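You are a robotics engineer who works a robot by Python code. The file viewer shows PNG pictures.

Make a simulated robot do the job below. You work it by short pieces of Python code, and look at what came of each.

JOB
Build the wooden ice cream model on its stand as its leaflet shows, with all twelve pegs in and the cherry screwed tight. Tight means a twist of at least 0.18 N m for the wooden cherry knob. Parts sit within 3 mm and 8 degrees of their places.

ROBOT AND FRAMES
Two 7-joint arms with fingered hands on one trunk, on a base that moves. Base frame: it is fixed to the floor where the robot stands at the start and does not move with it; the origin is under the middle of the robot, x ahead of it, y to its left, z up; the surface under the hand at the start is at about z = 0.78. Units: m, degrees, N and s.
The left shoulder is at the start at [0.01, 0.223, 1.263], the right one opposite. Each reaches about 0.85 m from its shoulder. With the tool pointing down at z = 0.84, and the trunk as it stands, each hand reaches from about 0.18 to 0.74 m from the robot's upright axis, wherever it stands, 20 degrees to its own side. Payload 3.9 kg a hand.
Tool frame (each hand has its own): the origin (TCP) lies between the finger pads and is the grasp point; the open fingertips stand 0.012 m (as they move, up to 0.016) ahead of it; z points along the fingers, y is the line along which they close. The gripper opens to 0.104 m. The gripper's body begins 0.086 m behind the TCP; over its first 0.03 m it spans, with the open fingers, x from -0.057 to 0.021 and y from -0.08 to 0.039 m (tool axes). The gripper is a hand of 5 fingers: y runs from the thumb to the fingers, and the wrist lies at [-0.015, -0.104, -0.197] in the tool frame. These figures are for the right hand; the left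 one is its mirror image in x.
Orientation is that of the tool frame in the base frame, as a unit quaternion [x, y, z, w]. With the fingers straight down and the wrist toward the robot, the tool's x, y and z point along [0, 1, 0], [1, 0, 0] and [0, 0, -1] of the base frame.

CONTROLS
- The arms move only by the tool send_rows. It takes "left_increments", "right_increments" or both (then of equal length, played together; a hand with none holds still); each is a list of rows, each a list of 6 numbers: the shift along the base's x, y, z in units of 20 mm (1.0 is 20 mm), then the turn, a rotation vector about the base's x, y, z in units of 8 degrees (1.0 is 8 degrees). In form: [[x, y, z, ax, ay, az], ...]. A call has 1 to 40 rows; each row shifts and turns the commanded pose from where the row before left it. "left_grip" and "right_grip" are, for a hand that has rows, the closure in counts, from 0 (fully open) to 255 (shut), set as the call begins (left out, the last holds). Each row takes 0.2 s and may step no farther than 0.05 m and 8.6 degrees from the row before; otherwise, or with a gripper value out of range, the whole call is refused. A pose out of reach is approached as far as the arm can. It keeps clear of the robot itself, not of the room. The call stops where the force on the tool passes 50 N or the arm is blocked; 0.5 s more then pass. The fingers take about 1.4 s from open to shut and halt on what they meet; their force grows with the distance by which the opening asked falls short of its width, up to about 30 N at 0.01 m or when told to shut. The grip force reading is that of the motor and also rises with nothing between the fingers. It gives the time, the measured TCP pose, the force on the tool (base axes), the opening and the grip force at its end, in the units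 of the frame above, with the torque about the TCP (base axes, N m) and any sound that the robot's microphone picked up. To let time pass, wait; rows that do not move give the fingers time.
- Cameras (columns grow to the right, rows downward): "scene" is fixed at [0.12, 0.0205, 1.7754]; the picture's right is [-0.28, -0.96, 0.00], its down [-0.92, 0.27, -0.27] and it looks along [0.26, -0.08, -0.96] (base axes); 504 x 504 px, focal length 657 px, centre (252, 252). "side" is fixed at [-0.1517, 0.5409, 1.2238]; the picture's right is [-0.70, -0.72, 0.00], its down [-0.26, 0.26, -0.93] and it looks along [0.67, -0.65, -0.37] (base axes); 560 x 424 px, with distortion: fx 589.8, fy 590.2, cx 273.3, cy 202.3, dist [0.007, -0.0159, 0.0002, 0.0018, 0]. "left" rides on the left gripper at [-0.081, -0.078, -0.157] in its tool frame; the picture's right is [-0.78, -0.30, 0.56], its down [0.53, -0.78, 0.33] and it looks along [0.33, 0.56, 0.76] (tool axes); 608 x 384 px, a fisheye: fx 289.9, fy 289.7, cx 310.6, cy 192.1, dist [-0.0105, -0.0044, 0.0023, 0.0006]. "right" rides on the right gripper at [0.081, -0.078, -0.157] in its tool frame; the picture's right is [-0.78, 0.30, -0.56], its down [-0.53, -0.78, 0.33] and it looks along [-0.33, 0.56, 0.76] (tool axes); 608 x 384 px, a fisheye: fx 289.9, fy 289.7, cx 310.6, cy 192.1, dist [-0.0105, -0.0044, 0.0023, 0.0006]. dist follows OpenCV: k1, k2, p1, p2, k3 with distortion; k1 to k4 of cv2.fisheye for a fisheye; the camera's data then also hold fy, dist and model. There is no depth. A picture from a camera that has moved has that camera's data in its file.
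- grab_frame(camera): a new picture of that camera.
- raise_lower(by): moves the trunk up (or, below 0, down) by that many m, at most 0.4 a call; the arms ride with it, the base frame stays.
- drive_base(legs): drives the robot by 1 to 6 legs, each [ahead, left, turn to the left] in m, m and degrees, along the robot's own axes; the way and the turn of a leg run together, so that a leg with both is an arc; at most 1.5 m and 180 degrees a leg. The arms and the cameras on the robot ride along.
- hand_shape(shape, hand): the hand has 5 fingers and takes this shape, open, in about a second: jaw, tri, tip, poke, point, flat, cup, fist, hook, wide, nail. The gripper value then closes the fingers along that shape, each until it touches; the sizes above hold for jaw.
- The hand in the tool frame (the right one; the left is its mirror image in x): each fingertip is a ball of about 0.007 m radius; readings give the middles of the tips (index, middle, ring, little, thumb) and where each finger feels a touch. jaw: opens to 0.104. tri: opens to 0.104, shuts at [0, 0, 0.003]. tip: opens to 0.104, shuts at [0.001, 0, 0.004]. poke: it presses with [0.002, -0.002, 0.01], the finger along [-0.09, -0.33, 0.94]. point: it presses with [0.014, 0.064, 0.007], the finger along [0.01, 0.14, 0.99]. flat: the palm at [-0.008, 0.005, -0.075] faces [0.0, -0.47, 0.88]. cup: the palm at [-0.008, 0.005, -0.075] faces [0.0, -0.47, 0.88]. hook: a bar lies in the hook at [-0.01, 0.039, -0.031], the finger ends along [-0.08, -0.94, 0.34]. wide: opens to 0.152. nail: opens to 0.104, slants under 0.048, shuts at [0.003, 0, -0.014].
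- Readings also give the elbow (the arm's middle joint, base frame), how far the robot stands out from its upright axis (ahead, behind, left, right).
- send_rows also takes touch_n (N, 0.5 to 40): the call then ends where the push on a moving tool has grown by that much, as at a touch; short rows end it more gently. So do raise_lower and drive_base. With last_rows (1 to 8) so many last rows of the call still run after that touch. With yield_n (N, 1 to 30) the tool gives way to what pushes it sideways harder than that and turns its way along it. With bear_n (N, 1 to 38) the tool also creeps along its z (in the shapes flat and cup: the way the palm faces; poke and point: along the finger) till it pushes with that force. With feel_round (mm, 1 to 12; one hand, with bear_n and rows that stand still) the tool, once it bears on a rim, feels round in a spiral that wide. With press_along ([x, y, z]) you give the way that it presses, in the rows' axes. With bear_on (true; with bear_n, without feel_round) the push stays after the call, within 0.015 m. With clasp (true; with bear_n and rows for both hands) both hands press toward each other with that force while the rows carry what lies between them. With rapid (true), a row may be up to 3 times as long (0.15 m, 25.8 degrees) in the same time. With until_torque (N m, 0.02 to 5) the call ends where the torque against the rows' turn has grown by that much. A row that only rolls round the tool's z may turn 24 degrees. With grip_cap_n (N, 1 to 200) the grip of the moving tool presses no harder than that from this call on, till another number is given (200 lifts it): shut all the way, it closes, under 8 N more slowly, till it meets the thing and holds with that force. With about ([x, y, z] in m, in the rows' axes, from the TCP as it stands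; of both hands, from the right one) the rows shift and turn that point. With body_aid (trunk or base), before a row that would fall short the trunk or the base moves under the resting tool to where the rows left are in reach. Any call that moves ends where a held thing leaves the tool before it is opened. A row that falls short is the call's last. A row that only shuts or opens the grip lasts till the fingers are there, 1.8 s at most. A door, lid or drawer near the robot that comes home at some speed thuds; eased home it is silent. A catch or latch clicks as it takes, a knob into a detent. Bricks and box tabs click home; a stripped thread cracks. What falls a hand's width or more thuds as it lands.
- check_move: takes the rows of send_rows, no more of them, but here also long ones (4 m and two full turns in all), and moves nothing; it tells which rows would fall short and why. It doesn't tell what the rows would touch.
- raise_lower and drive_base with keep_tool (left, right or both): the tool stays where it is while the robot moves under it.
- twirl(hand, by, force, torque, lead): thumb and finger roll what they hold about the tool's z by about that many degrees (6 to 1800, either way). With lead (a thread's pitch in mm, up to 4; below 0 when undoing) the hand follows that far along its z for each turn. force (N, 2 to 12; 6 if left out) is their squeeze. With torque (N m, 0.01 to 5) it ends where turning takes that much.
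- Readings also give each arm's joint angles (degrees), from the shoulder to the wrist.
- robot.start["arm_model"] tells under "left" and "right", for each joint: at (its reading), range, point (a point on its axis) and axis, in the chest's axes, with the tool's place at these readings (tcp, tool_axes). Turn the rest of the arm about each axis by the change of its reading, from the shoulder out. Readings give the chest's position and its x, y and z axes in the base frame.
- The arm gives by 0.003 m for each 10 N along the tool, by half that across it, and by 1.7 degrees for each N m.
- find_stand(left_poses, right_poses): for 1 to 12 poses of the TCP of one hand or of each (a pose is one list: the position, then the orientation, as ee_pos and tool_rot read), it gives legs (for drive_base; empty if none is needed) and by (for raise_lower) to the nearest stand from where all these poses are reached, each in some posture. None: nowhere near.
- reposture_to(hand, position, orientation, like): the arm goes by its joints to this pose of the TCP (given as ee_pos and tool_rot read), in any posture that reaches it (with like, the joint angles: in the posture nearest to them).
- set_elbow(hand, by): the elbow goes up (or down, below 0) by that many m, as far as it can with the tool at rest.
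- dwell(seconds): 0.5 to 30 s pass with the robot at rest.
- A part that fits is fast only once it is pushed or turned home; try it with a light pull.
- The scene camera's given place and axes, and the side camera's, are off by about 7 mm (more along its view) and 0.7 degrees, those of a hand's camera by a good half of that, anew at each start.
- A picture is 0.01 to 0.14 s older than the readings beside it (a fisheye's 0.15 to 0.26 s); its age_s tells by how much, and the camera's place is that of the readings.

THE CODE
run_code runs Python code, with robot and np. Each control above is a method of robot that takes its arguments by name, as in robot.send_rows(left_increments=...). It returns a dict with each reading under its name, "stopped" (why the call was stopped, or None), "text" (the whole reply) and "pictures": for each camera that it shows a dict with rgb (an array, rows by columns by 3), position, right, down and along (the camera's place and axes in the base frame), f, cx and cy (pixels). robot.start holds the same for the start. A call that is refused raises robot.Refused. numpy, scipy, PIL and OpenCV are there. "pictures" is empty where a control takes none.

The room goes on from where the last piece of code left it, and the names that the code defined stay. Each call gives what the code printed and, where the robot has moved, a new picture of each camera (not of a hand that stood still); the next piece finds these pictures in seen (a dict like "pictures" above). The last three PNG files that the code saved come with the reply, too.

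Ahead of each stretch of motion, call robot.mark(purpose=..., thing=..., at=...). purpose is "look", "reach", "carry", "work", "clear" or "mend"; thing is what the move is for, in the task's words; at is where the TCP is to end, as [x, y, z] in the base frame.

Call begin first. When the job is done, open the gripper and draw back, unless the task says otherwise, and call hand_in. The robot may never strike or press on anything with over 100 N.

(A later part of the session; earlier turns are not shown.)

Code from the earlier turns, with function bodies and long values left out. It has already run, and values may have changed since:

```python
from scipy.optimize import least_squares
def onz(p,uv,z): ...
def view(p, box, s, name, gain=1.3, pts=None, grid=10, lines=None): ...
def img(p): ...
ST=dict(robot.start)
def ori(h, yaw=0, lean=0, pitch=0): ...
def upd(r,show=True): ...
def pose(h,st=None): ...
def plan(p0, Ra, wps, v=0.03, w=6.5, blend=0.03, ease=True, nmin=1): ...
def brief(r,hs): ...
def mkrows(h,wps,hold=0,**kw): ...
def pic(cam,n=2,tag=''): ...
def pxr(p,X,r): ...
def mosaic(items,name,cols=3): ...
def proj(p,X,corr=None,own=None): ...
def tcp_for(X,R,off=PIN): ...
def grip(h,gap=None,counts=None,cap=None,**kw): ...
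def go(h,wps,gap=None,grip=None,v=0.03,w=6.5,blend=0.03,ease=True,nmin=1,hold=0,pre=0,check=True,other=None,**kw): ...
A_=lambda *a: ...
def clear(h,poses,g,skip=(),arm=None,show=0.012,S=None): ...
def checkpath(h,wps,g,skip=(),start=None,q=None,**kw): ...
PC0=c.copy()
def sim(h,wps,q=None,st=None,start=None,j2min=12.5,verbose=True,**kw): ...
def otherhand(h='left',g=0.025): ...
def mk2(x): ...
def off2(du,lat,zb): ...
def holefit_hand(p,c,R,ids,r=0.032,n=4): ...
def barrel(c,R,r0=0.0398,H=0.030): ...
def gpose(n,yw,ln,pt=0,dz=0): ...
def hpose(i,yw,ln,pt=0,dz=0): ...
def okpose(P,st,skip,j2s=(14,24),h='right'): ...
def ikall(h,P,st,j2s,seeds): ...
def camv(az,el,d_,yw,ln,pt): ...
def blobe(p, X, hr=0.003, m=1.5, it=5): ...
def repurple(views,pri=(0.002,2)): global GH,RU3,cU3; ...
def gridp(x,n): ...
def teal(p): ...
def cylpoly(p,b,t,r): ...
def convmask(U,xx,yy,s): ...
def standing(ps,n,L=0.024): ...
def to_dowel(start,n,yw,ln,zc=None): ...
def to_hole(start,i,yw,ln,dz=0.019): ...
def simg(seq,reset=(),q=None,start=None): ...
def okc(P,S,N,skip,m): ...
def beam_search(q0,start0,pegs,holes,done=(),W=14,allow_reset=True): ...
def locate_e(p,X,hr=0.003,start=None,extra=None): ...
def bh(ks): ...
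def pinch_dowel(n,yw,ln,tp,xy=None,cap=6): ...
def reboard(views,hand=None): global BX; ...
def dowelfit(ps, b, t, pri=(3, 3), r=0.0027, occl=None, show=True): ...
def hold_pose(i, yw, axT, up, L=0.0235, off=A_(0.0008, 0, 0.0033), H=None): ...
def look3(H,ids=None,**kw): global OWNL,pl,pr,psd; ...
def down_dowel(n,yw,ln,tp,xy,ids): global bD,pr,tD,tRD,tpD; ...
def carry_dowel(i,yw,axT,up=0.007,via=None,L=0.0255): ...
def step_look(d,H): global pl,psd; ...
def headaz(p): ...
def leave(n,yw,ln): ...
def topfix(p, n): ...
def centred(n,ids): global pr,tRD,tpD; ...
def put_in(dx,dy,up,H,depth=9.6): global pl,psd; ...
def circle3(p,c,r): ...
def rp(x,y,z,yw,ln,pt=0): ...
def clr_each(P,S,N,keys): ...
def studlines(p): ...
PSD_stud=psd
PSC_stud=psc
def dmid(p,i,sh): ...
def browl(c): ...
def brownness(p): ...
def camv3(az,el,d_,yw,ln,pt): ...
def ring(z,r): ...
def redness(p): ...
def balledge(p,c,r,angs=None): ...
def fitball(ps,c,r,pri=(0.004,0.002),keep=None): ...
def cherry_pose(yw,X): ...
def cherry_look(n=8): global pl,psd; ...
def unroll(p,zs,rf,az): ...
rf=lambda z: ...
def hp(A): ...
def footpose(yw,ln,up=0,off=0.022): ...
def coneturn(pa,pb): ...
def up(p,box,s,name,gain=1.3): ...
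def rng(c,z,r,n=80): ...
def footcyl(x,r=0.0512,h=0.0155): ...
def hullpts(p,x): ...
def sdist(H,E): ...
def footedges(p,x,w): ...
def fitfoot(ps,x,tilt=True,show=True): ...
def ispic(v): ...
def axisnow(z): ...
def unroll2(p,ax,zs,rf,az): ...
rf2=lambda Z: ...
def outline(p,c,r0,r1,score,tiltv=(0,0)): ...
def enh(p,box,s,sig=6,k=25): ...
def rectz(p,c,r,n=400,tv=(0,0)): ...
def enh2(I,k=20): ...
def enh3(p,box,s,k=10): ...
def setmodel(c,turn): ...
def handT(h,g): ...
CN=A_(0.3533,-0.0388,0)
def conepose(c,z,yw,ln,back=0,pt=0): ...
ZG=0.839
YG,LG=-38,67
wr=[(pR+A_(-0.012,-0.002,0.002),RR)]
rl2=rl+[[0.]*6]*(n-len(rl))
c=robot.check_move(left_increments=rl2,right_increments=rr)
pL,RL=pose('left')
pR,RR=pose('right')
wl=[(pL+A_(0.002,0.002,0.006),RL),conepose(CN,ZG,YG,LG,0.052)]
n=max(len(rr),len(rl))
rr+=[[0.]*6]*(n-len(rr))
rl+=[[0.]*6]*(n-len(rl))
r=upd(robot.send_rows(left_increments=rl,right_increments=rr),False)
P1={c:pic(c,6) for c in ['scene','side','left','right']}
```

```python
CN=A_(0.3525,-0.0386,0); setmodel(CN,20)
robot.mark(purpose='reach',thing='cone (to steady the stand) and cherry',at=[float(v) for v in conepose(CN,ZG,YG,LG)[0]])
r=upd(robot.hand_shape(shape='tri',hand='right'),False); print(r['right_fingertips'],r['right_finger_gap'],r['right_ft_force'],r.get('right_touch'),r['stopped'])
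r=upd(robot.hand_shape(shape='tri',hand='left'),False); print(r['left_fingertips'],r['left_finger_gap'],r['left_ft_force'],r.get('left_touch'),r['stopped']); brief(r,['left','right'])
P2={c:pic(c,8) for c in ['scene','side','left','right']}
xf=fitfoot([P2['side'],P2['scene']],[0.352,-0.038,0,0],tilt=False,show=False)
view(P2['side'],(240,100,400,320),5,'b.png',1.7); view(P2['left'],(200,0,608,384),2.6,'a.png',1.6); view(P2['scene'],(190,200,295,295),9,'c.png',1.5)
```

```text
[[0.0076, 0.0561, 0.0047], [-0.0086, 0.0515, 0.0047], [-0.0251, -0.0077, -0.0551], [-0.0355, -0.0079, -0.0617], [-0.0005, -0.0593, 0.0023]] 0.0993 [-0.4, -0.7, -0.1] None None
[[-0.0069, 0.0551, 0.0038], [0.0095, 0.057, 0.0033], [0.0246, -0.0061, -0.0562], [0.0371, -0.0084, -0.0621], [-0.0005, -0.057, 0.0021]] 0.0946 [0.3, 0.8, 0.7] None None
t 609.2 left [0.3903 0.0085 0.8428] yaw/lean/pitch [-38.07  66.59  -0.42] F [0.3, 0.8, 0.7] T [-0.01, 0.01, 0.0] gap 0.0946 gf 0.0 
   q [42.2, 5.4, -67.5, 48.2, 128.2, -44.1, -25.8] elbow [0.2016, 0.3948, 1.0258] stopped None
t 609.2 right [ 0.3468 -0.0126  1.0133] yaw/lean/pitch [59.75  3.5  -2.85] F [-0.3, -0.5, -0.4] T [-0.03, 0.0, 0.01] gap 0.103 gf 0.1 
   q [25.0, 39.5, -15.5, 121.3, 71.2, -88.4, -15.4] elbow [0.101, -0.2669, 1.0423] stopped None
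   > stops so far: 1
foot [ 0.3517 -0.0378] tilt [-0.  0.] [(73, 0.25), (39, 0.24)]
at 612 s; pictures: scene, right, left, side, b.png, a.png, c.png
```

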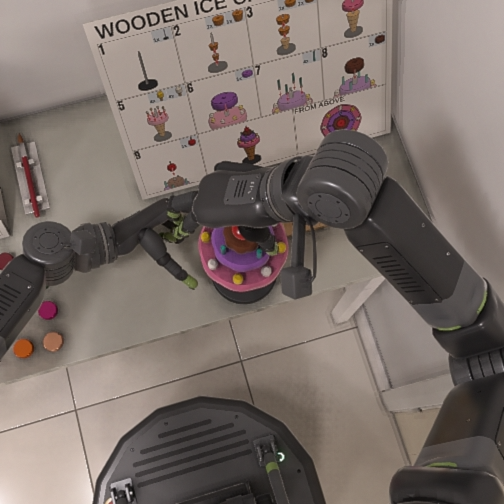

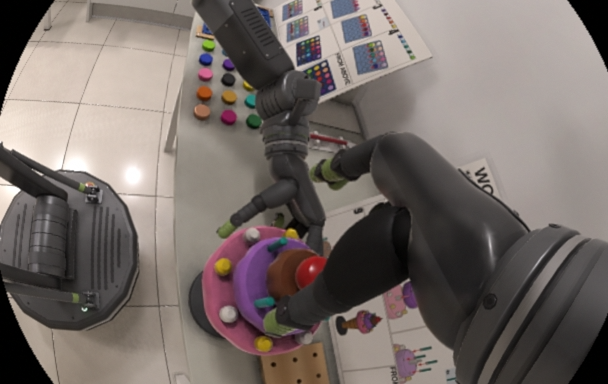

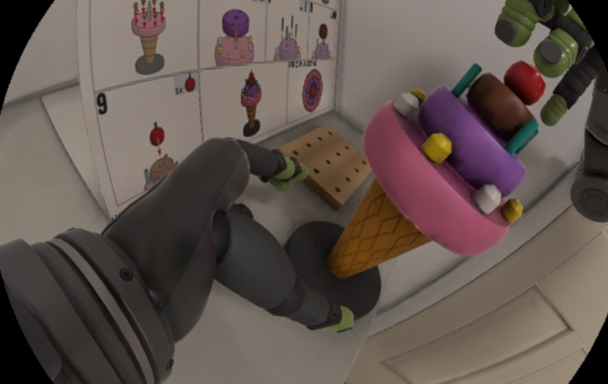

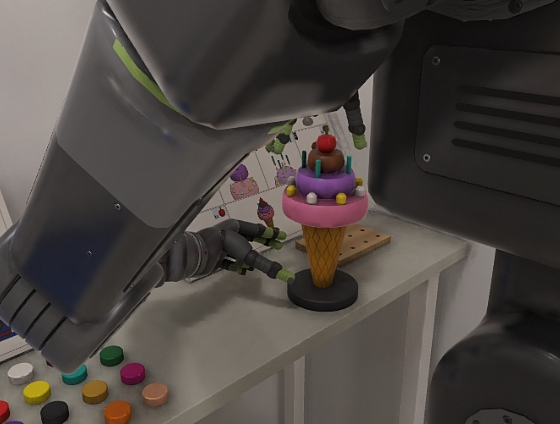

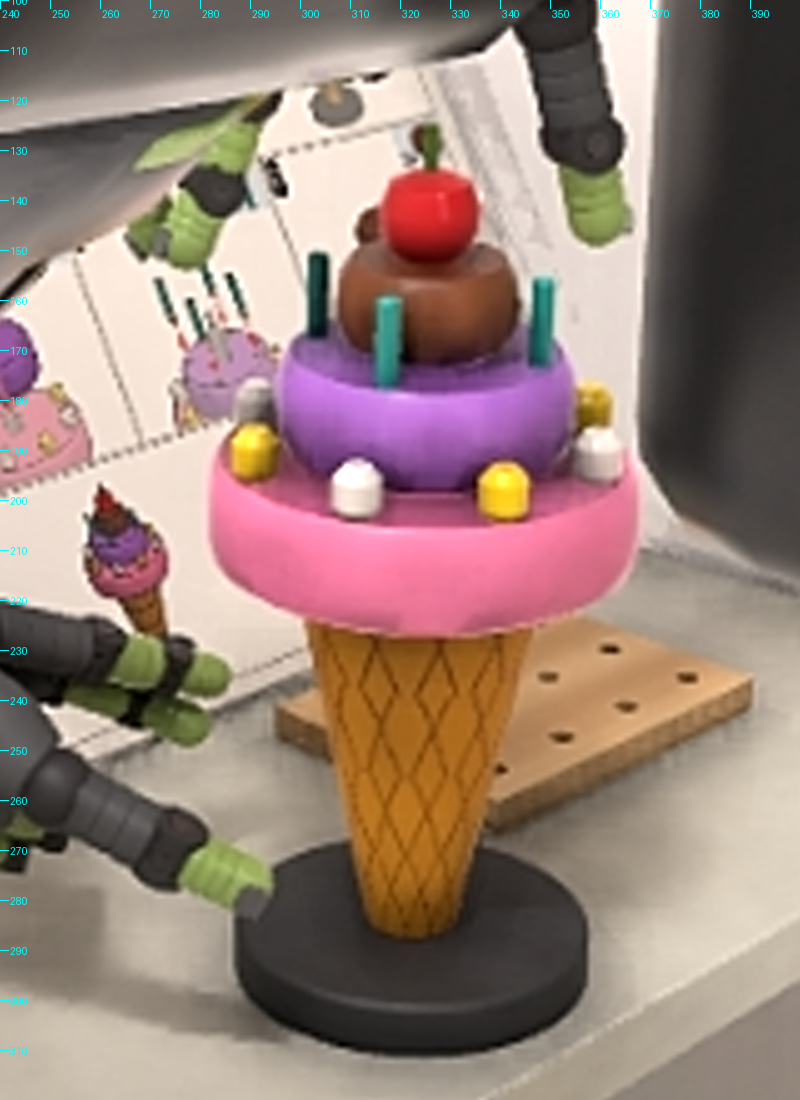

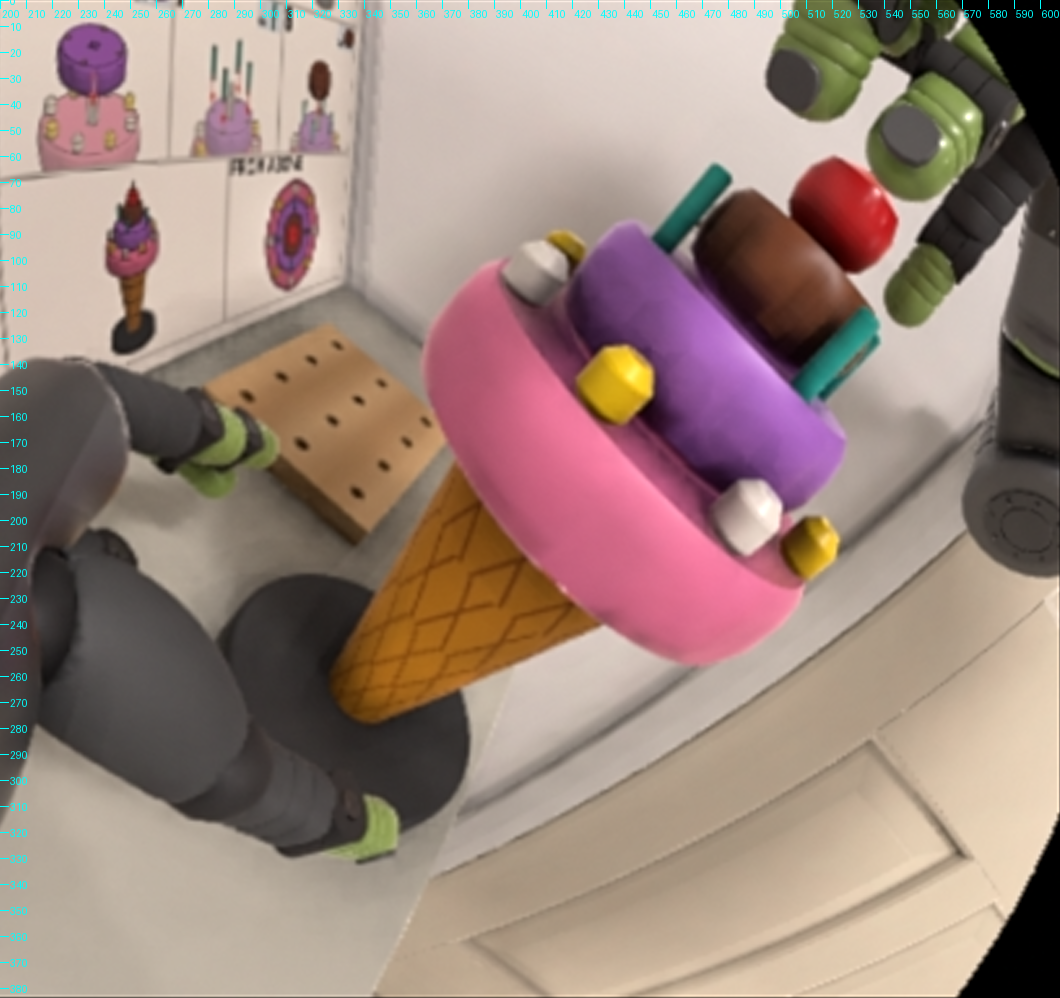

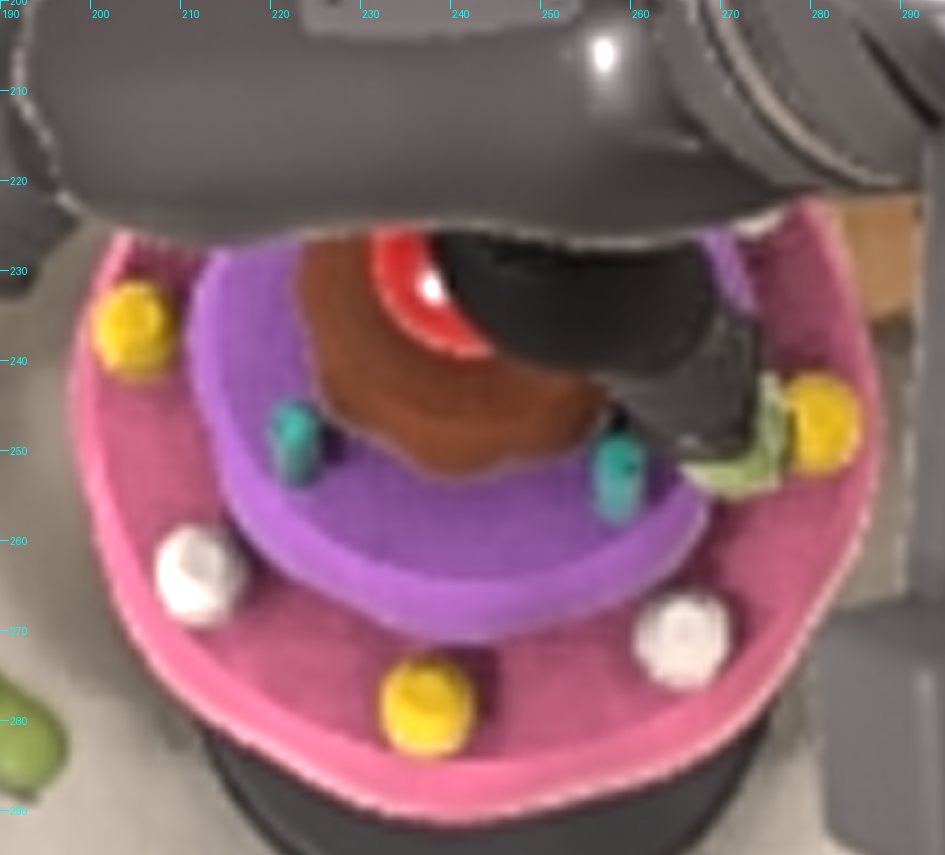

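```python
xl=fitfoot([P2['left']],[0.352,-0.038,0,0],tilt=False)
def heads(psc_,psd_,c,turn,ids=(1,2,3,4)):
    o=[]
    for i in ids:
        a=np.radians(turn+45*i); X=A_(c[0]+0.0502*np.cos(a),c[1]+0.0502*np.sin(a),0.9475); UU=[]
        for p,rad in ((psc_,7),(psd_,7)):
            u=proj(p,X)[0]; im=img(p)
            for it in range(5):
                yy,xx=np.mgrid[int(u[1]-10):int(u[1]+11),int(u[0]-10):int(u[0]+11)]; s=im[yy,xx]; w_=np.clip((s[...,1]/(s[...,0]+3)-0.65)/0.12,0,1)*(s[...,2]<s[...,0]*1.03)*(np.hypot(xx-u[0],yy-u[1])<rad); u=np.array([(w_*xx).sum(),(w_*yy).sum()])/w_.sum()
            UU.append(u)
        o.append(np.ravel(onz(psc_,UU[0],0.9470)))
    o=np.array(o); I=np.array(ids)
    f=least_squares(lambda x:np.concatenate([o[:,0]-x[0]-0.0502*np.cos(np.radians(x[2]+45*I)),o[:,1]-x[1]-0.0502*np.sin(np.radians(x[2]+45*I))])*1e3,[c[0],c[1],turn],x_scale=[1e-3,1e-3,1])
    print('ring centre',np.round(f.x[:2],4),'turn %.1f'%f.x[2],'res',np.round(f.fun,1)); return f.x
heads(P2['scene'],P2['side'],CN,20); heads(PSC_stud,PSD_stud,PC0,3,ids=(2,3,4,5))
cb,rb,_=fitball([P2['side'],P2['left']],A_(0.3525,-0.0386,1.007),0.0133)
```

```text
foot [ 0.3531 -0.0397] tilt [0. 0.] [(72, 0.36)]
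ring centre [ 0.3529 -0.0378] turn 21.4 res [ 0.9  0.1 -0.8 -0.2  0.8 -0.7  0.1 -0.2]
ring centre [ 0.3676 -0.0192] turn 2.4 res [ 0.3 -0.4  0.7 -0.6  0.5 -0.2 -0.3  0. ]
ball [ 0.3531 -0.0394  1.0064] r 12.89 [40, 34]
at 612 s; pictures: a.png
```

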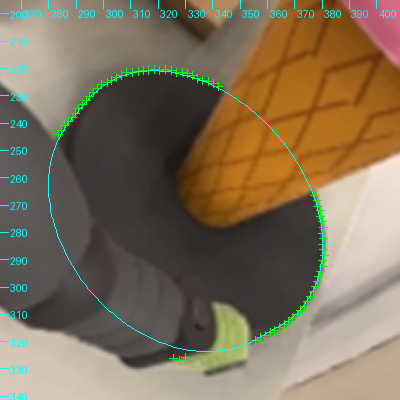

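```python
CN=A_(0.353,-0.0392,0); setmodel(CN,21)
wl=[conepose(CN,ZG,YG,LG)]; wr=[rp(0.366,-0.0205,1.0135,40,3,-0.8)]
pL,RL=pose('left'); pR,RR=pose('right')
q,o=sim('left',wl,v=0.01); clear('left',plan(pL,RL,wl,v=0.01),0.06,arm=o,S=handT('left',0.06),show=0.02)
q,o=sim('right',wr,v=0.005); clear('right',plan(pR,RR,wr,v=0.005),0.1,arm=o,S=handT('right',0.1),show=0.02)
```

```text
sim end q [ 40.   3. -71.  52. 126. -37. -22.] elbow [0.195 0.379 1.017] | min elbow edge y 0.314 at x 0.19 min wrist y 0.175 limit margin [106  26  76  46  36  71 146]
   clear: [('cone', 8.2, 'index', 6), ('foot', 14.8, 'curled', 7), ('pink', 17.8, 'index', 7)]
sim end q [ 25.  38. -17. 124.  57. -89.   3.] elbow [ 0.105 -0.262  1.034] | min elbow edge y -0.343 at x 0.10 min wrist y -0.124 limit margin [ 91  61 130  20  94  26 159]
   clear: [('brown', 9.0, 'ttip', 5), ('d2', 9.3, 'ttip', 4), ('cherry', 14.5, 'ttip', 5)]
at 612 s; pictures: none, as the robot has not moved
```

```python
wr=[rp(0.357,-0.013,1.0145,45,3.5,-1.8),rp(0.3665,-0.0195,1.0135,36,4,-0.8)]
q,o=sim('right',wr,v=0.005); clear('right',plan(pR,RR,wr,v=0.005),0.1,arm=o,S=handT('right',0.1),show=0.02)
robot.mark(purpose='reach',thing='cone, to steady the stand',at=[float(v) for v in wl[0][0]])
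r=go('left',wl,gap=0.058,v=0.012,nmin=7,other=dict(wps=wr,blend=0.005))
P3={c:pic(c,4) for c in ['side','left']}
view(P3['left'],(200,60,480,340),3.5,'a.png',1.8)
print(ST['left_fingertips'])
```

```text
sim end q [ 24.  37. -16. 125.  54. -90.   8.] elbow [ 0.104 -0.26   1.031] | min elbow edge y -0.342 at x 0.10 min wrist y -0.123 limit margin [ 90  60 131  19  95  25 159]
   clear: [('d2', 8.9, 'ttip', 6), ('brown', 8.9, 'ttip', 6), ('cherry', 14.4, 'ttip', 6)]
t 613.9 left [ 0.3536 -0.039   0.8401] yaw/lean/pitch [-37.95  67.24   0.14] F [-0.4, 0.3, 0.7] T [-0.02, -0.03, 0.02] gap 0.0574 gf 0.0 
   q [40.3, 3.1, -71.4, 52.7, 126.8, -36.9, -22.3] elbow [0.1948, 0.3799, 1.018] stopped None
t 613.9 right [ 0.3675 -0.0213  1.0132] yaw/lean/pitch [35.92  4.01 -0.79] F [0.0, 0.2, -0.2] T [0.01, -0.02, 0.02] gap 0.103 gf 0.0 
   q [24.6, 37.9, -16.5, 125.3, 54.7, -89.7, 7.7] elbow [0.1047, -0.2625, 1.0351] stopped None
   > left joints allow a turn about the tool's z of: [20.0, -100.0]
   > right joints allow a turn about the tool's z of: [50.0, -200.0]
   > stops so far: 1
[[-0.0083, 0.0357, 0.0042], [0.0092, 0.0356, 0.0041], [0.0256, -0.0066, -0.0547], [0.0371, -0.0084, -0.0621], [-0.0003, -0.0358, 0.0028]]
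at 614 s; pictures: scene, right, left, side, a.png
```

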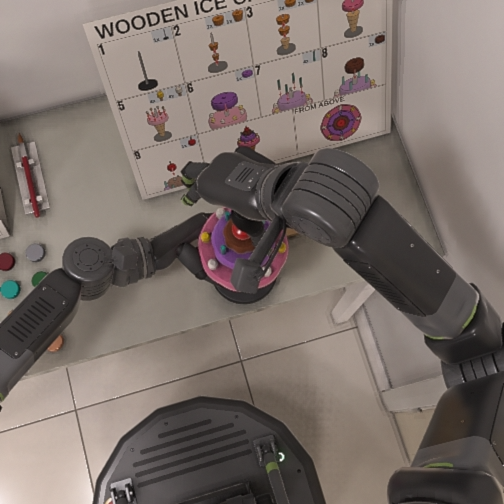

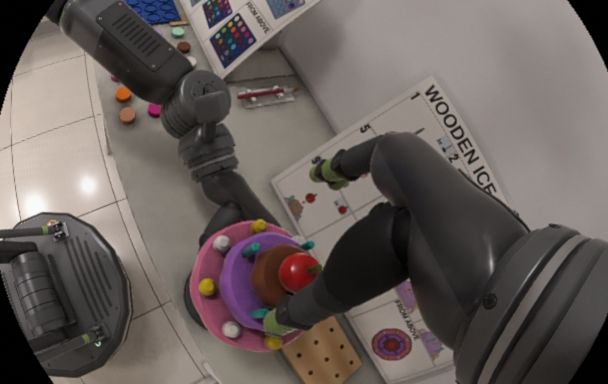

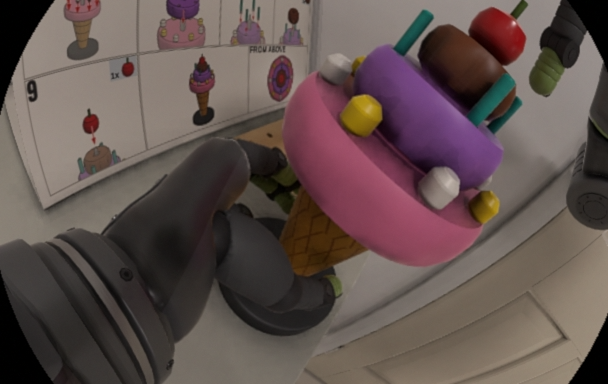

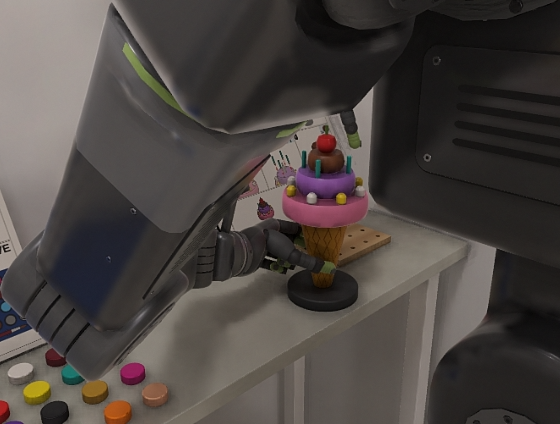

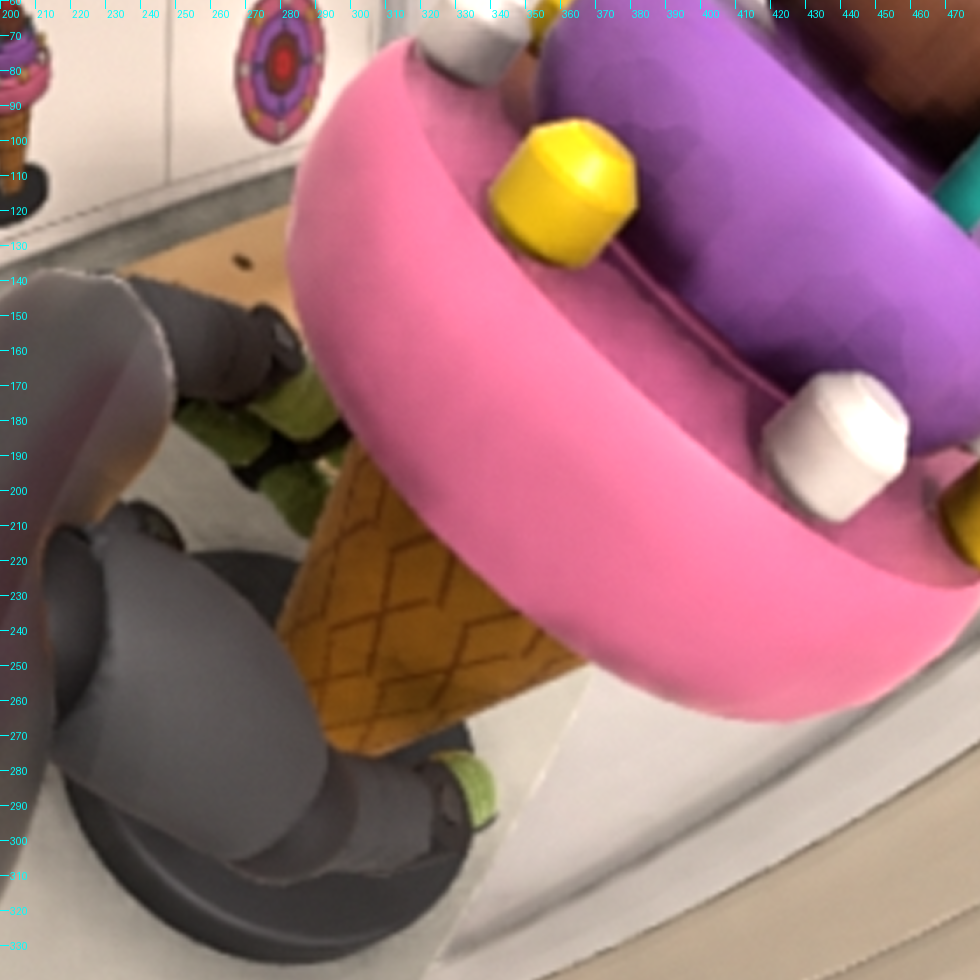

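```python
robot.mark(purpose='reach',thing='cone, to steady the stand',at=[float(v) for v in pose('left')[0]])
r=grip('left',counts=255,cap=24)
P3={c:pic(c,6) for c in ['side','left','scene']}
fitfoot([P3['side'],P3['scene']],[0.352,-0.038,0,0],show=False)
view(P3['side'],(240,100,400,320),5,'b.png',1.7)
```

```text
t 615.9 left [ 0.3541 -0.04    0.8386] yaw/lean/pitch [-38.18  67.27   0.3 ] F [-1.6, -1.2, 0.2] T [0.0, -0.03, -0.03] gap 0.0339 gf 23.5 
   q [40.3, 2.8, -71.3, 52.3, 126.8, -37.2, -22.5] elbow [0.1936, 0.3784, 1.0186] stopped None
   > left_mean force: [-0.64, -0.43, -0.03]
   > left_touch: [[-0.0089, 0.0209, 0.0021], [0.0079, 0.0189, 0.0026], -, -, [-0.0011, -0.0228, 0.0017]]
   > right_mean force: [-0.17, 0.03, -0.2]
   > left joints allow a turn about the tool's z of: [20.0, -100.0]
   > stops so far: 1
   tips [[-0.0087, 0.0244, 0.0041], [0.0096, 0.0234, 0.0036], [0.0248, -0.0069, -0.0619], [0.036, -0.0075, -0.0684], [0.0004, -0.0278, 0.0038]]
foot [ 0.3516 -0.0376] tilt [-0.33  0.42] [(73, 0.25), (40, 0.24)]
at 616 s; pictures: scene, left, side, b.png
```

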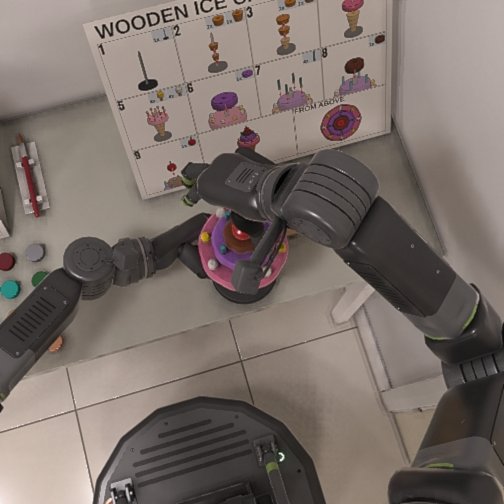

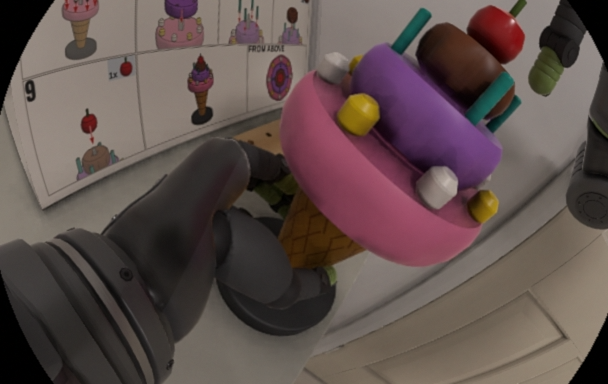

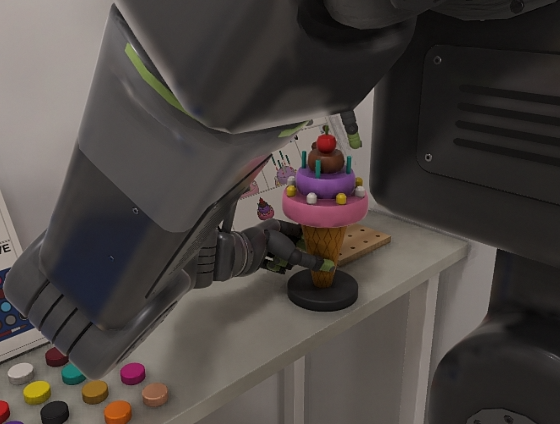

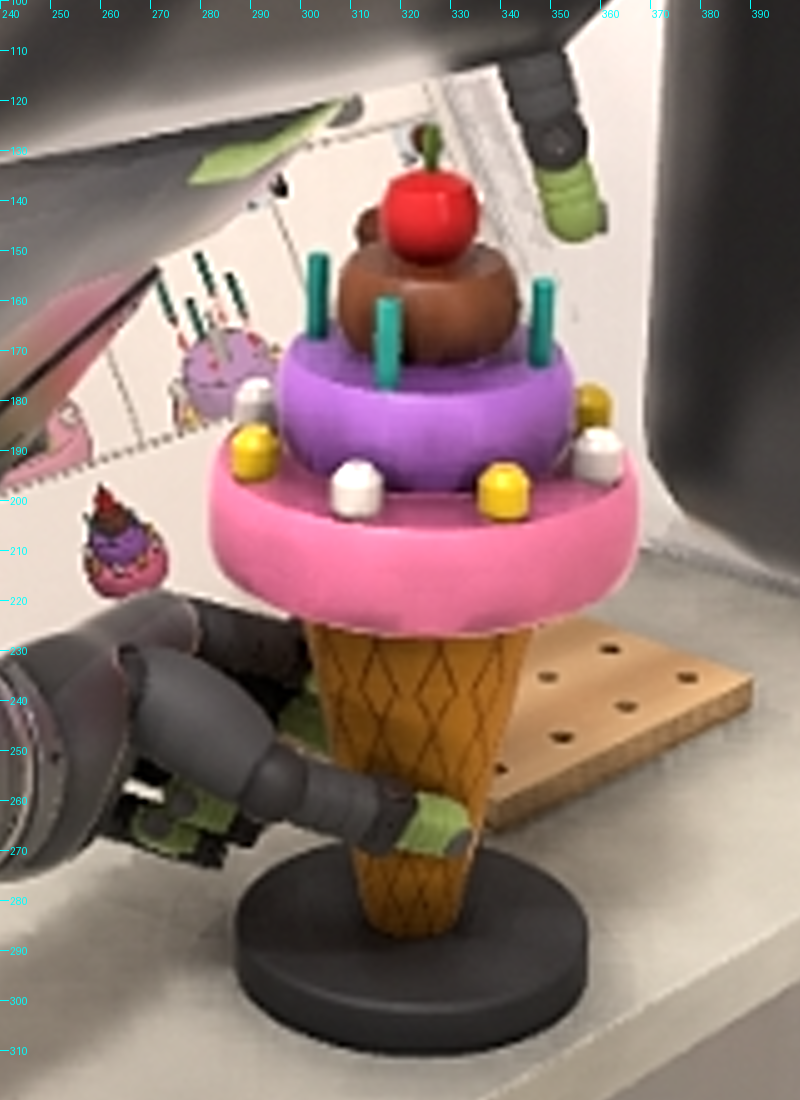

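```python
pL,RL=pose('left'); wl=[(pL+A_(0.0148,0.0195,0),RL)]
sim('left',wl); clear('left',wl,0.04,skip=('cone','foot','pink'),S=handT('left',0.04),show=0.02)
robot.mark(purpose='mend',thing='stand: slide it back to its place',at=[float(v) for v in wl[0][0]])
r=go('left',wl,nmin=9,touch_n=16)
P4={c:pic(c,6) for c in ['side','left','scene','right']}
xf=fitfoot([P4['side'],P4['scene']],[0.3665,-0.0185,0,0],show=False); print(ST['left_fingertips'],ST.get('left_touch'))
view(P4['side'],(225,100,385,320),5,'b.png',1.7); view(P4['right'],(170,130,400,360),4,'a.png',1.7)
```

```text
sim end q [ 41.   3. -69.  49. 128. -41. -25.] elbow [0.198 0.38  1.022] | min elbow edge y 0.309 at x 0.20 min wrist y 0.176 limit margin [107  25  76  47  36  74 147]
   clear: ('table', 26)
t 618.0 left [ 0.3664 -0.0223  0.839 ] yaw/lean/pitch [-38.21  67.36   0.34] F [-5.4, -7.5, 0.5] T [0.03, 0.02, 0.06] gap 0.0329 gf 24.3 
   q [40.8, 3.6, -69.4, 50.3, 127.4, -40.4, -24.1] elbow [0.1987, 0.3842, 1.0175] stopped None
   > left_touch: [[-0.0104, 0.0209, 0.0031], [0.0082, 0.0196, 0.0035], -, -, [-0.0006, -0.0229, 0.0021]]
   > left joints allow a turn about the tool's z of: [20.0, -100.0]
   > stops so far: 1
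foot [ 0.3644 -0.0215] tilt [-0.35  0.31] [(74, 0.24), (31, 0.25)]
[[-0.0096, 0.0247, 0.0033], [0.0092, 0.023, 0.0032], [0.025, -0.0046, -0.065], [0.0362, -0.0052, -0.0696], [-0.0004, -0.0271, 0.0035]] [[-0.0104, 0.0209, 0.0031], [0.0082, 0.0196, 0.0035], None, None, [-0.0006, -0.0229, 0.0021]]
at 618 s; pictures: scene, left, side, b.png, a.png
```

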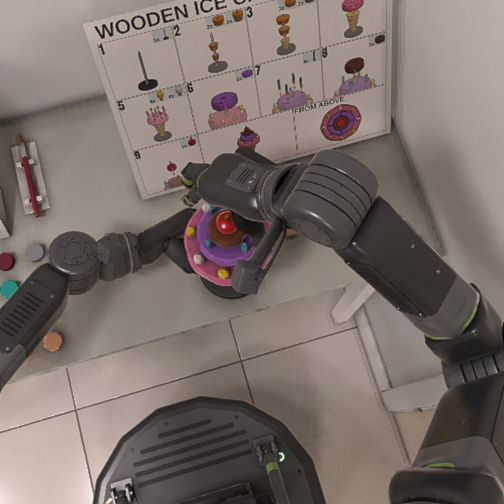

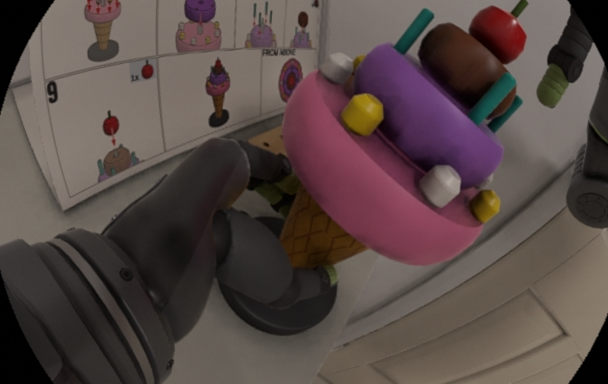

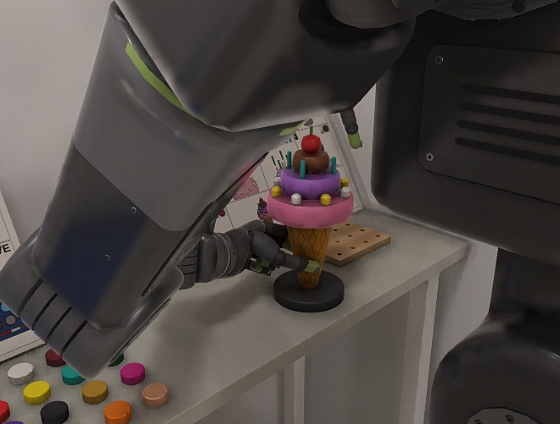

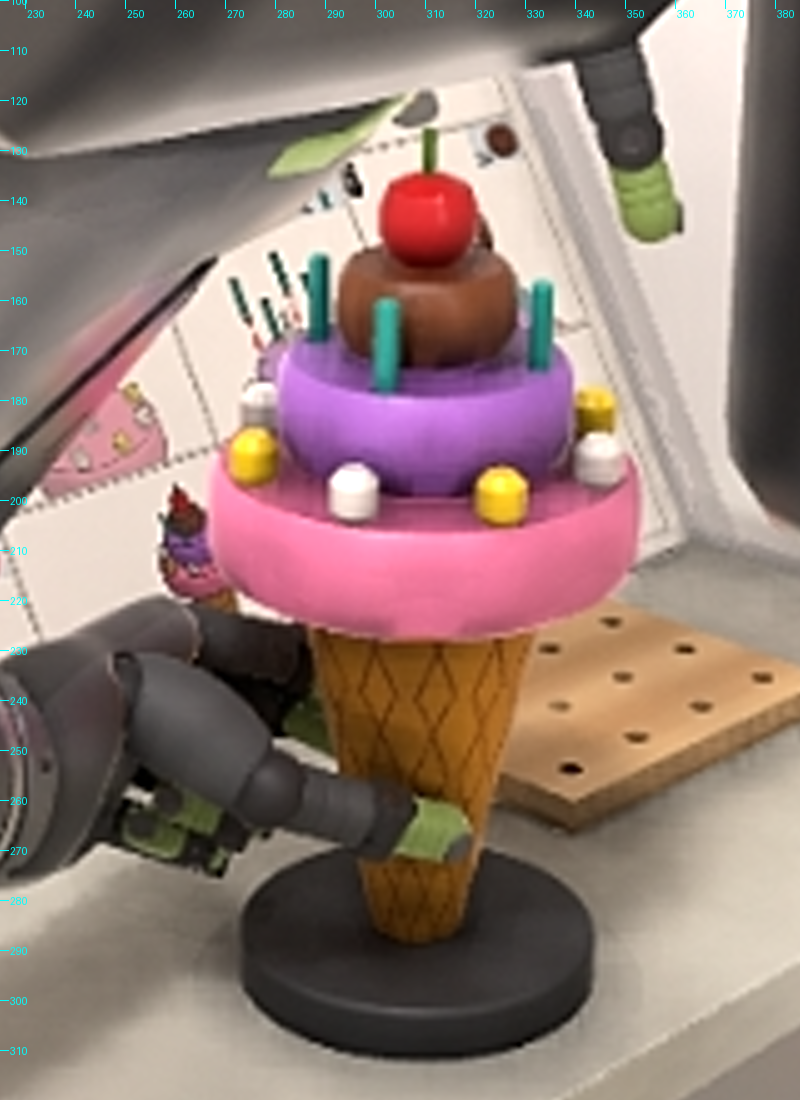

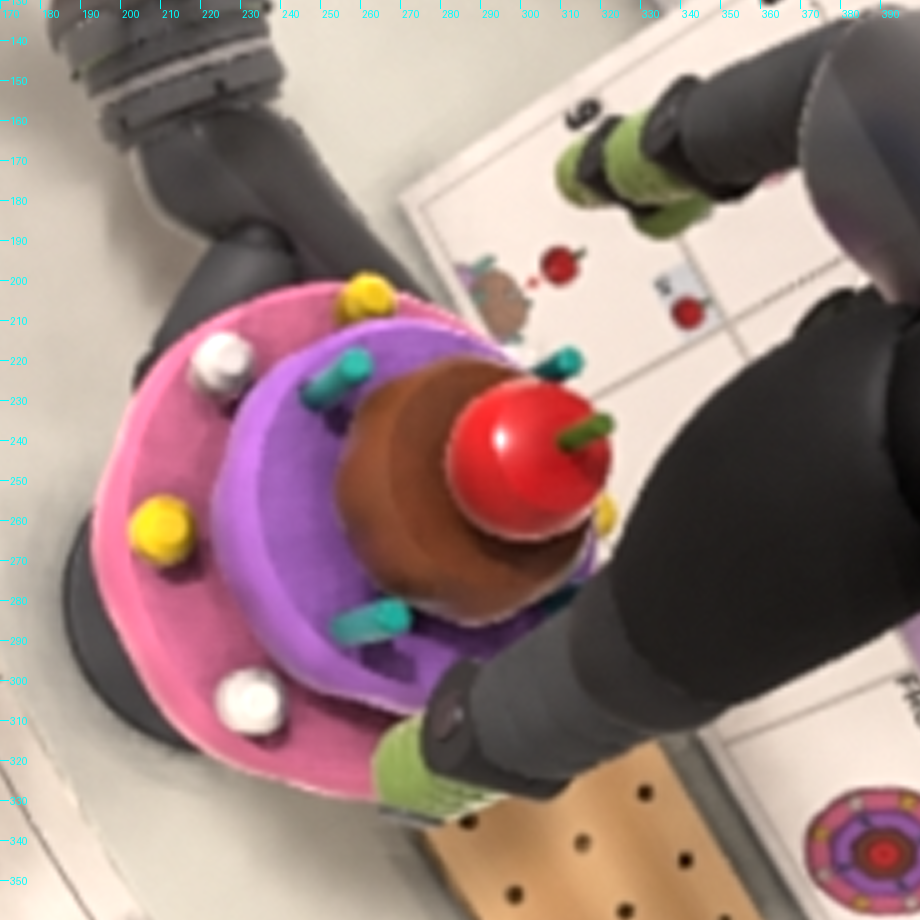

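```python
CN=A_(0.3654,-0.0226,0); setmodel(CN,21)
c1,r1,_=fitball([P4['side'],P4['left'],P4['right']],A_(0.3655,-0.0228,1.0065),0.013)
c2,r2,_=fitball([P4['right']],c1,0.0131,pri=(0.003,0.0002))
c3,r3,_=fitball([P4['right'],P4['side']],c1,0.0131)
heads(P4['scene'],P4['side'],CN,21,ids=(1,2,3))
pR,RR=pose('right'); print(pR,(c1-pR)@RR,(c2-pR)@RR,(c3-pR)@RR)
otherhand('left',0.04)
```

```text
ball [ 0.3662 -0.0233  1.007 ] r 12.97 [40, 27, 34]
ball [ 0.3666 -0.0238  1.0079] r 13.00 [33]
ball [ 0.3674 -0.0243  1.0057] r 13.07 [31, 40]
ring centre [ 0.3649 -0.0221] turn 20.7 res [ 0.4  0.  -0.4  0.4 -0.6  0.2]
[ 0.3656 -0.0211  1.0123] [-0.0025 -0.0009  0.0051] [-0.003  -0.0008  0.0042] [-0.004  -0.0005  0.0064]
at 618 s; pictures: none, as the robot has not moved
```

```python
CH=A_(0.3665,-0.0237,1.0062); Rr=ori('right',36,3,-0.5); wr=[(tcp_for(CH,Rr),Rr)]
clear('right',wr,0.0245,skip=('cherry',),S=handT('right',0.0245),show=0.01)
for yw in (20,0): Q=ori('right',yw,3,-0.5); sim('right',wr+[(tcp_for(CH,Q),Q)],v=0.002,w=2); clear('right',[(tcp_for(CH,Q),Q)],0.0245,skip=('cherry',),S=handT('right',0.0245),show=0.01)
pL,RL=pose('left')
robot.mark(purpose='reach',thing='cherry',at=[float(v) for v in wr[0][0]])
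r=go('right',wr,gap=0.036,nmin=4,hold=2,other=dict(wps=[(pL+A_(-0.0014,-0.0019,-0.0015),RL)],nmin=4))
print(ST['right_fingertips'],ST.get('left_touch'))
P5={c:pic(c,6) for c in ['side','left','right']}
c1,r1,_=fitball([P5['side'],P5['left'],P5['right']],A_(0.3655,-0.0228,1.0065),0.013)
c2,r2,_=fitball([P5['right']],c1,0.0131,pri=(0.003,0.0002)); pR,RR=pose('right'); print((c1-pR)@RR,(c2-pR)@RR)
mosaic([(P5[k],proj(P5[k],CH)[0],pxr(P5[k],CH,0.04),1.7,dict(grid=0)) for k in P5],'a.png')
```

```text
clear: [('brown', 3.0, 'middle', 0), ('d0', 8.3, 'middle', 0)]
sim end q [ 23.  36. -19. 130.  41. -94.  23.] elbow [ 0.101 -0.25   1.021] | min elbow edge y -0.337 at x 0.10 min wrist y -0.107 limit margin [ 89  59 128  14 110  21 149]
   clear: [('brown', 3.0, 'middle', 0), ('d2', 9.2, 'ttip', 0), ('d0', 9.7, 'index', 0)]
sim end q [  29.   39.  -31.  133.   29. -100.   49.] elbow [ 0.119 -0.261  1.041] | min elbow edge y -0.337 at x 0.10 min wrist y -0.107 limit margin [ 89  56 116  11 110  15 123]
   clear: [('brown', 3.0, 'middle', 0), ('d0', 8.6, 'index', 0)]
t 619.6 right [ 0.3665 -0.0236  1.0121] yaw/lean/pitch [36.09  3.34 -0.49] F [-0.5, 0.7, 0.7] T [-0.03, 0.0, 0.0] gap 0.0382 gf 1.8 
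   q [24.7, 38.1, -16.9, 125.1, 54.1, -89.6, 7.2] elbow [0.1054, -0.2601, 1.0353] stopped None
t 619.6 left [ 0.3664 -0.0225  0.8386] yaw/lean/pitch [-38.16  67.24   0.  ] F [-3.5, -1.6, 0.7] T [-0.03, -0.05, -0.03] gap 0.0331 gf 23.7 
   q [40.6, 3.4, -69.1, 49.8, 127.4, -40.6, -24.5] elbow [0.1973, 0.3838, 1.0169] stopped None
   > left_mean force: [-3.96, -2.46, 0.69]
   > left_touch: [[-0.0083, 0.0214, 0.0034], [0.0082, 0.0189, 0.0034], -, -, [-0.0027, -0.0234, 0.0021]]
   > right_mean force: [-0.07, -0.08, -0.23]
   > left joints allow a turn about the tool's z of: [20.0, -100.0]
   > right joints allow a turn about the tool's z of: [50.0, -200.0]
   > stops so far: 1
[[0.0077, 0.0254, 0.0044], [-0.0078, 0.0247, 0.0039], [-0.0251, -0.0077, -0.0551], [-0.0355, -0.0079, -0.0617], [-0.0001, -0.0281, 0.0033]] [[-0.0083, 0.0214, 0.0034], [0.0082, 0.0189, 0.0034], None, None, [-0.0027, -0.0234, 0.0021]]
ball [ 0.3656 -0.0227  1.0066] r 13.04 [40, 20, 25]
ball [ 0.3671 -0.0222  1.0081] r 13.05 [30]
[ 0.0009 -0.0002  0.0056] [0.0005 0.0012 0.0041]
at 620 s; pictures: scene, right, side, a.png
```

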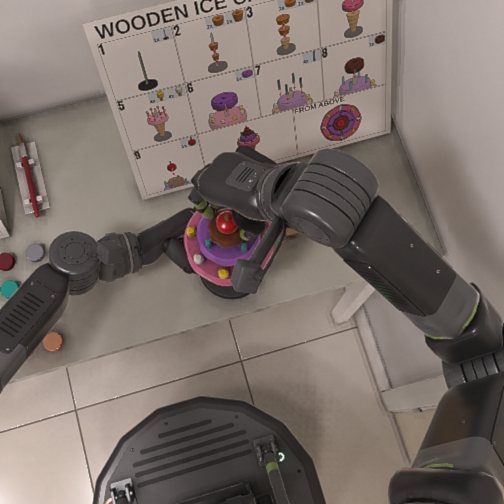

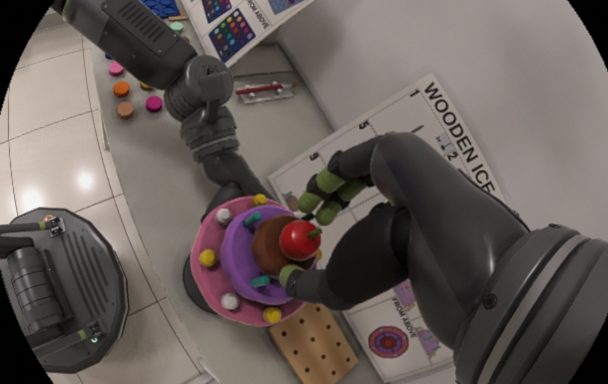

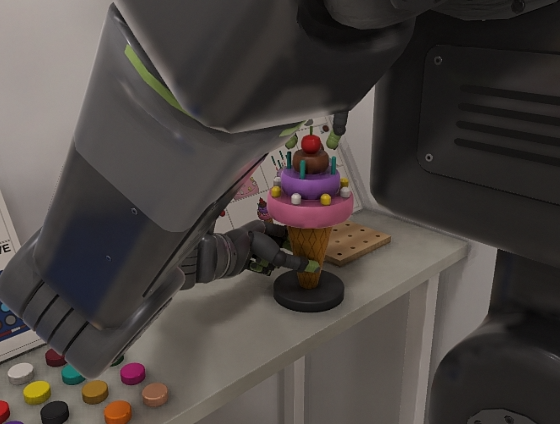

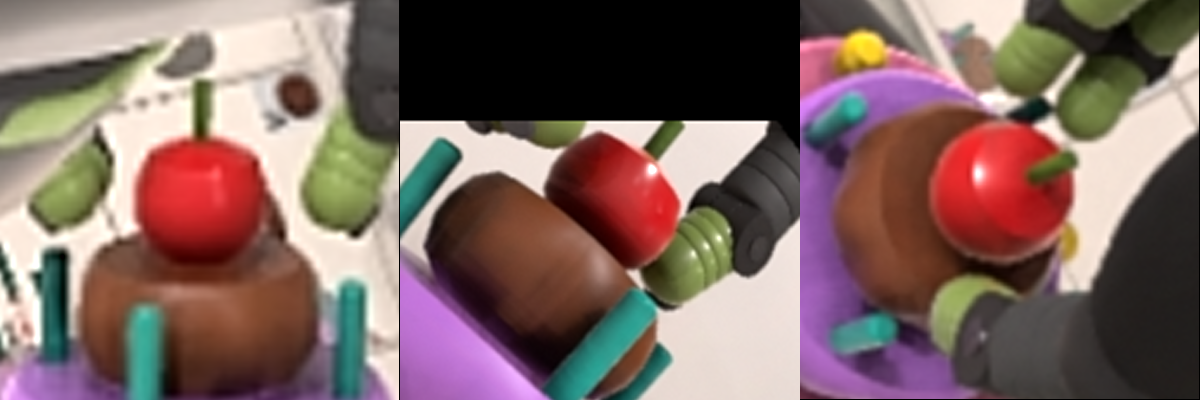

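```python
robot.mark(purpose='reach',thing='cherry',at=[0.3665,-0.0232,1.0102])
r=upd(robot.send_rows(right_increments=[[0,0.01,-0.04,0,0,0]]*2,left_increments=[[-0.03,-0.02,-0.05,0,0,0]]*2),False); brief(r,['left','right'])
r=grip('right',counts=255,cap=200); brief(r,['left'])
P6={c:pic(c,6) for c in ['side','left','right','scene']}
mosaic([(P6[k],proj(P6[k],CH)[0],pxr(P6[k],CH,0.04),1.7,dict(grid=0)) for k in ('side','left','right')],'a.png')
heads(P6['scene'],P6['side'],CN,21,ids=(1,2,3))
```

```text
t 620.3 left [ 0.3668 -0.0233  0.8384] yaw/lean/pitch [-38.25  67.27  -0.06] F [-3.8, -1.3, 3.2] T [-0.05, -0.07, -0.07] gap 0.0331 gf 24.3 
   q [40.6, 3.3, -69.1, 49.9, 127.3, -40.5, -24.5] elbow [0.196, 0.3827, 1.0159] stopped None
t 620.3 right [ 0.3672 -0.0221  1.0084] yaw/lean/pitch [36.09  3.34 -0.49] F [0.0, 0.7, 0.5] T [0.03, 0.0, -0.04] gap 0.0371 gf 0.0 
   q [24.3, 38.2, -16.9, 125.1, 53.9, -89.3, 7.2] elbow [0.1025, -0.2608, 1.0343] stopped None
   > left_touch: [[-0.0091, 0.0212, 0.0029], [0.0086, 0.0191, 0.0026], -, -, [-0.0026, -0.023, 0.0018]]
   > left joints allow a turn about the tool's z of: [20.0, -100.0]
   > right joints allow a turn about the tool's z of: [50.0, -200.0]
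   > stops so far: 1
t 621.6 right [ 0.3673 -0.0225  1.008 ] yaw/lean/pitch [36.09  3.28 -0.39] F [0.2, -1.1, 1.1] T [0.04, 0.0, -0.02] gap 0.0225 gf 14.7 
   q [24.3, 38.2, -16.9, 125.1, 53.9, -89.3, 7.1] elbow [0.1025, -0.2608, 1.0343] stopped None
   > left_mean force: [-2.52, -0.78, 2.71]
   > left_touch: [[-0.0092, 0.0215, 0.0029], [0.0081, 0.0177, 0.0033], -, -, [-0.001, -0.023, 0.0012]]
   > right_mean force: [-0.18, -0.01, 0.17]
   > right_touch: [[0.0083, 0.0111, 0.0033], [-0.0044, 0.0089, 0.0023], -, -, [0.0011, -0.0138, 0.0014]]
   > right joints allow a turn about the tool's z of: [50.0, -200.0]
   > stops so far: 1
   tips [[0.0087, 0.0162, 0.0033], [-0.0091, 0.0134, 0.0028], [-0.0252, -0.0068, -0.0562], [-0.0374, -0.008, -0.0624], [-0.0003, -0.0197, 0.0017]]
t 621.6 left [ 0.367  -0.0232  0.838 ] yaw/lean/pitch [-38.06  67.35   0.13] F [-2.0, -0.6, 3.0] T [0.01, 0.03, 0.01] gap 0.0332 gf 23.6 
   q [40.6, 3.3, -69.1, 49.8, 127.3, -40.5, -24.4] elbow [0.196, 0.3827, 1.0159] stopped None
   > left_mean force: [-2.52, -0.78, 2.71]
   > left_touch: [[-0.0092, 0.0215, 0.0029], [0.0081, 0.0177, 0.0033], -, -, [-0.001, -0.023, 0.0012]]
   > right_mean force: [-0.18, -0.01, 0.17]
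   > right_touch: [[0.0083, 0.0111, 0.0033], [-0.0044, 0.0089, 0.0023], -, -, [0.0011, -0.0138, 0.0014]]
   > right joints allow a turn about the tool's z of: [50.0, -200.0]
   > stops so far: 1
ring centre [ 0.3651 -0.0222] turn 21.2 res [ 0.5  0.1 -0.6  0.5 -0.6  0.1]
at 622 s; pictures: scene, right, side, a.png
```

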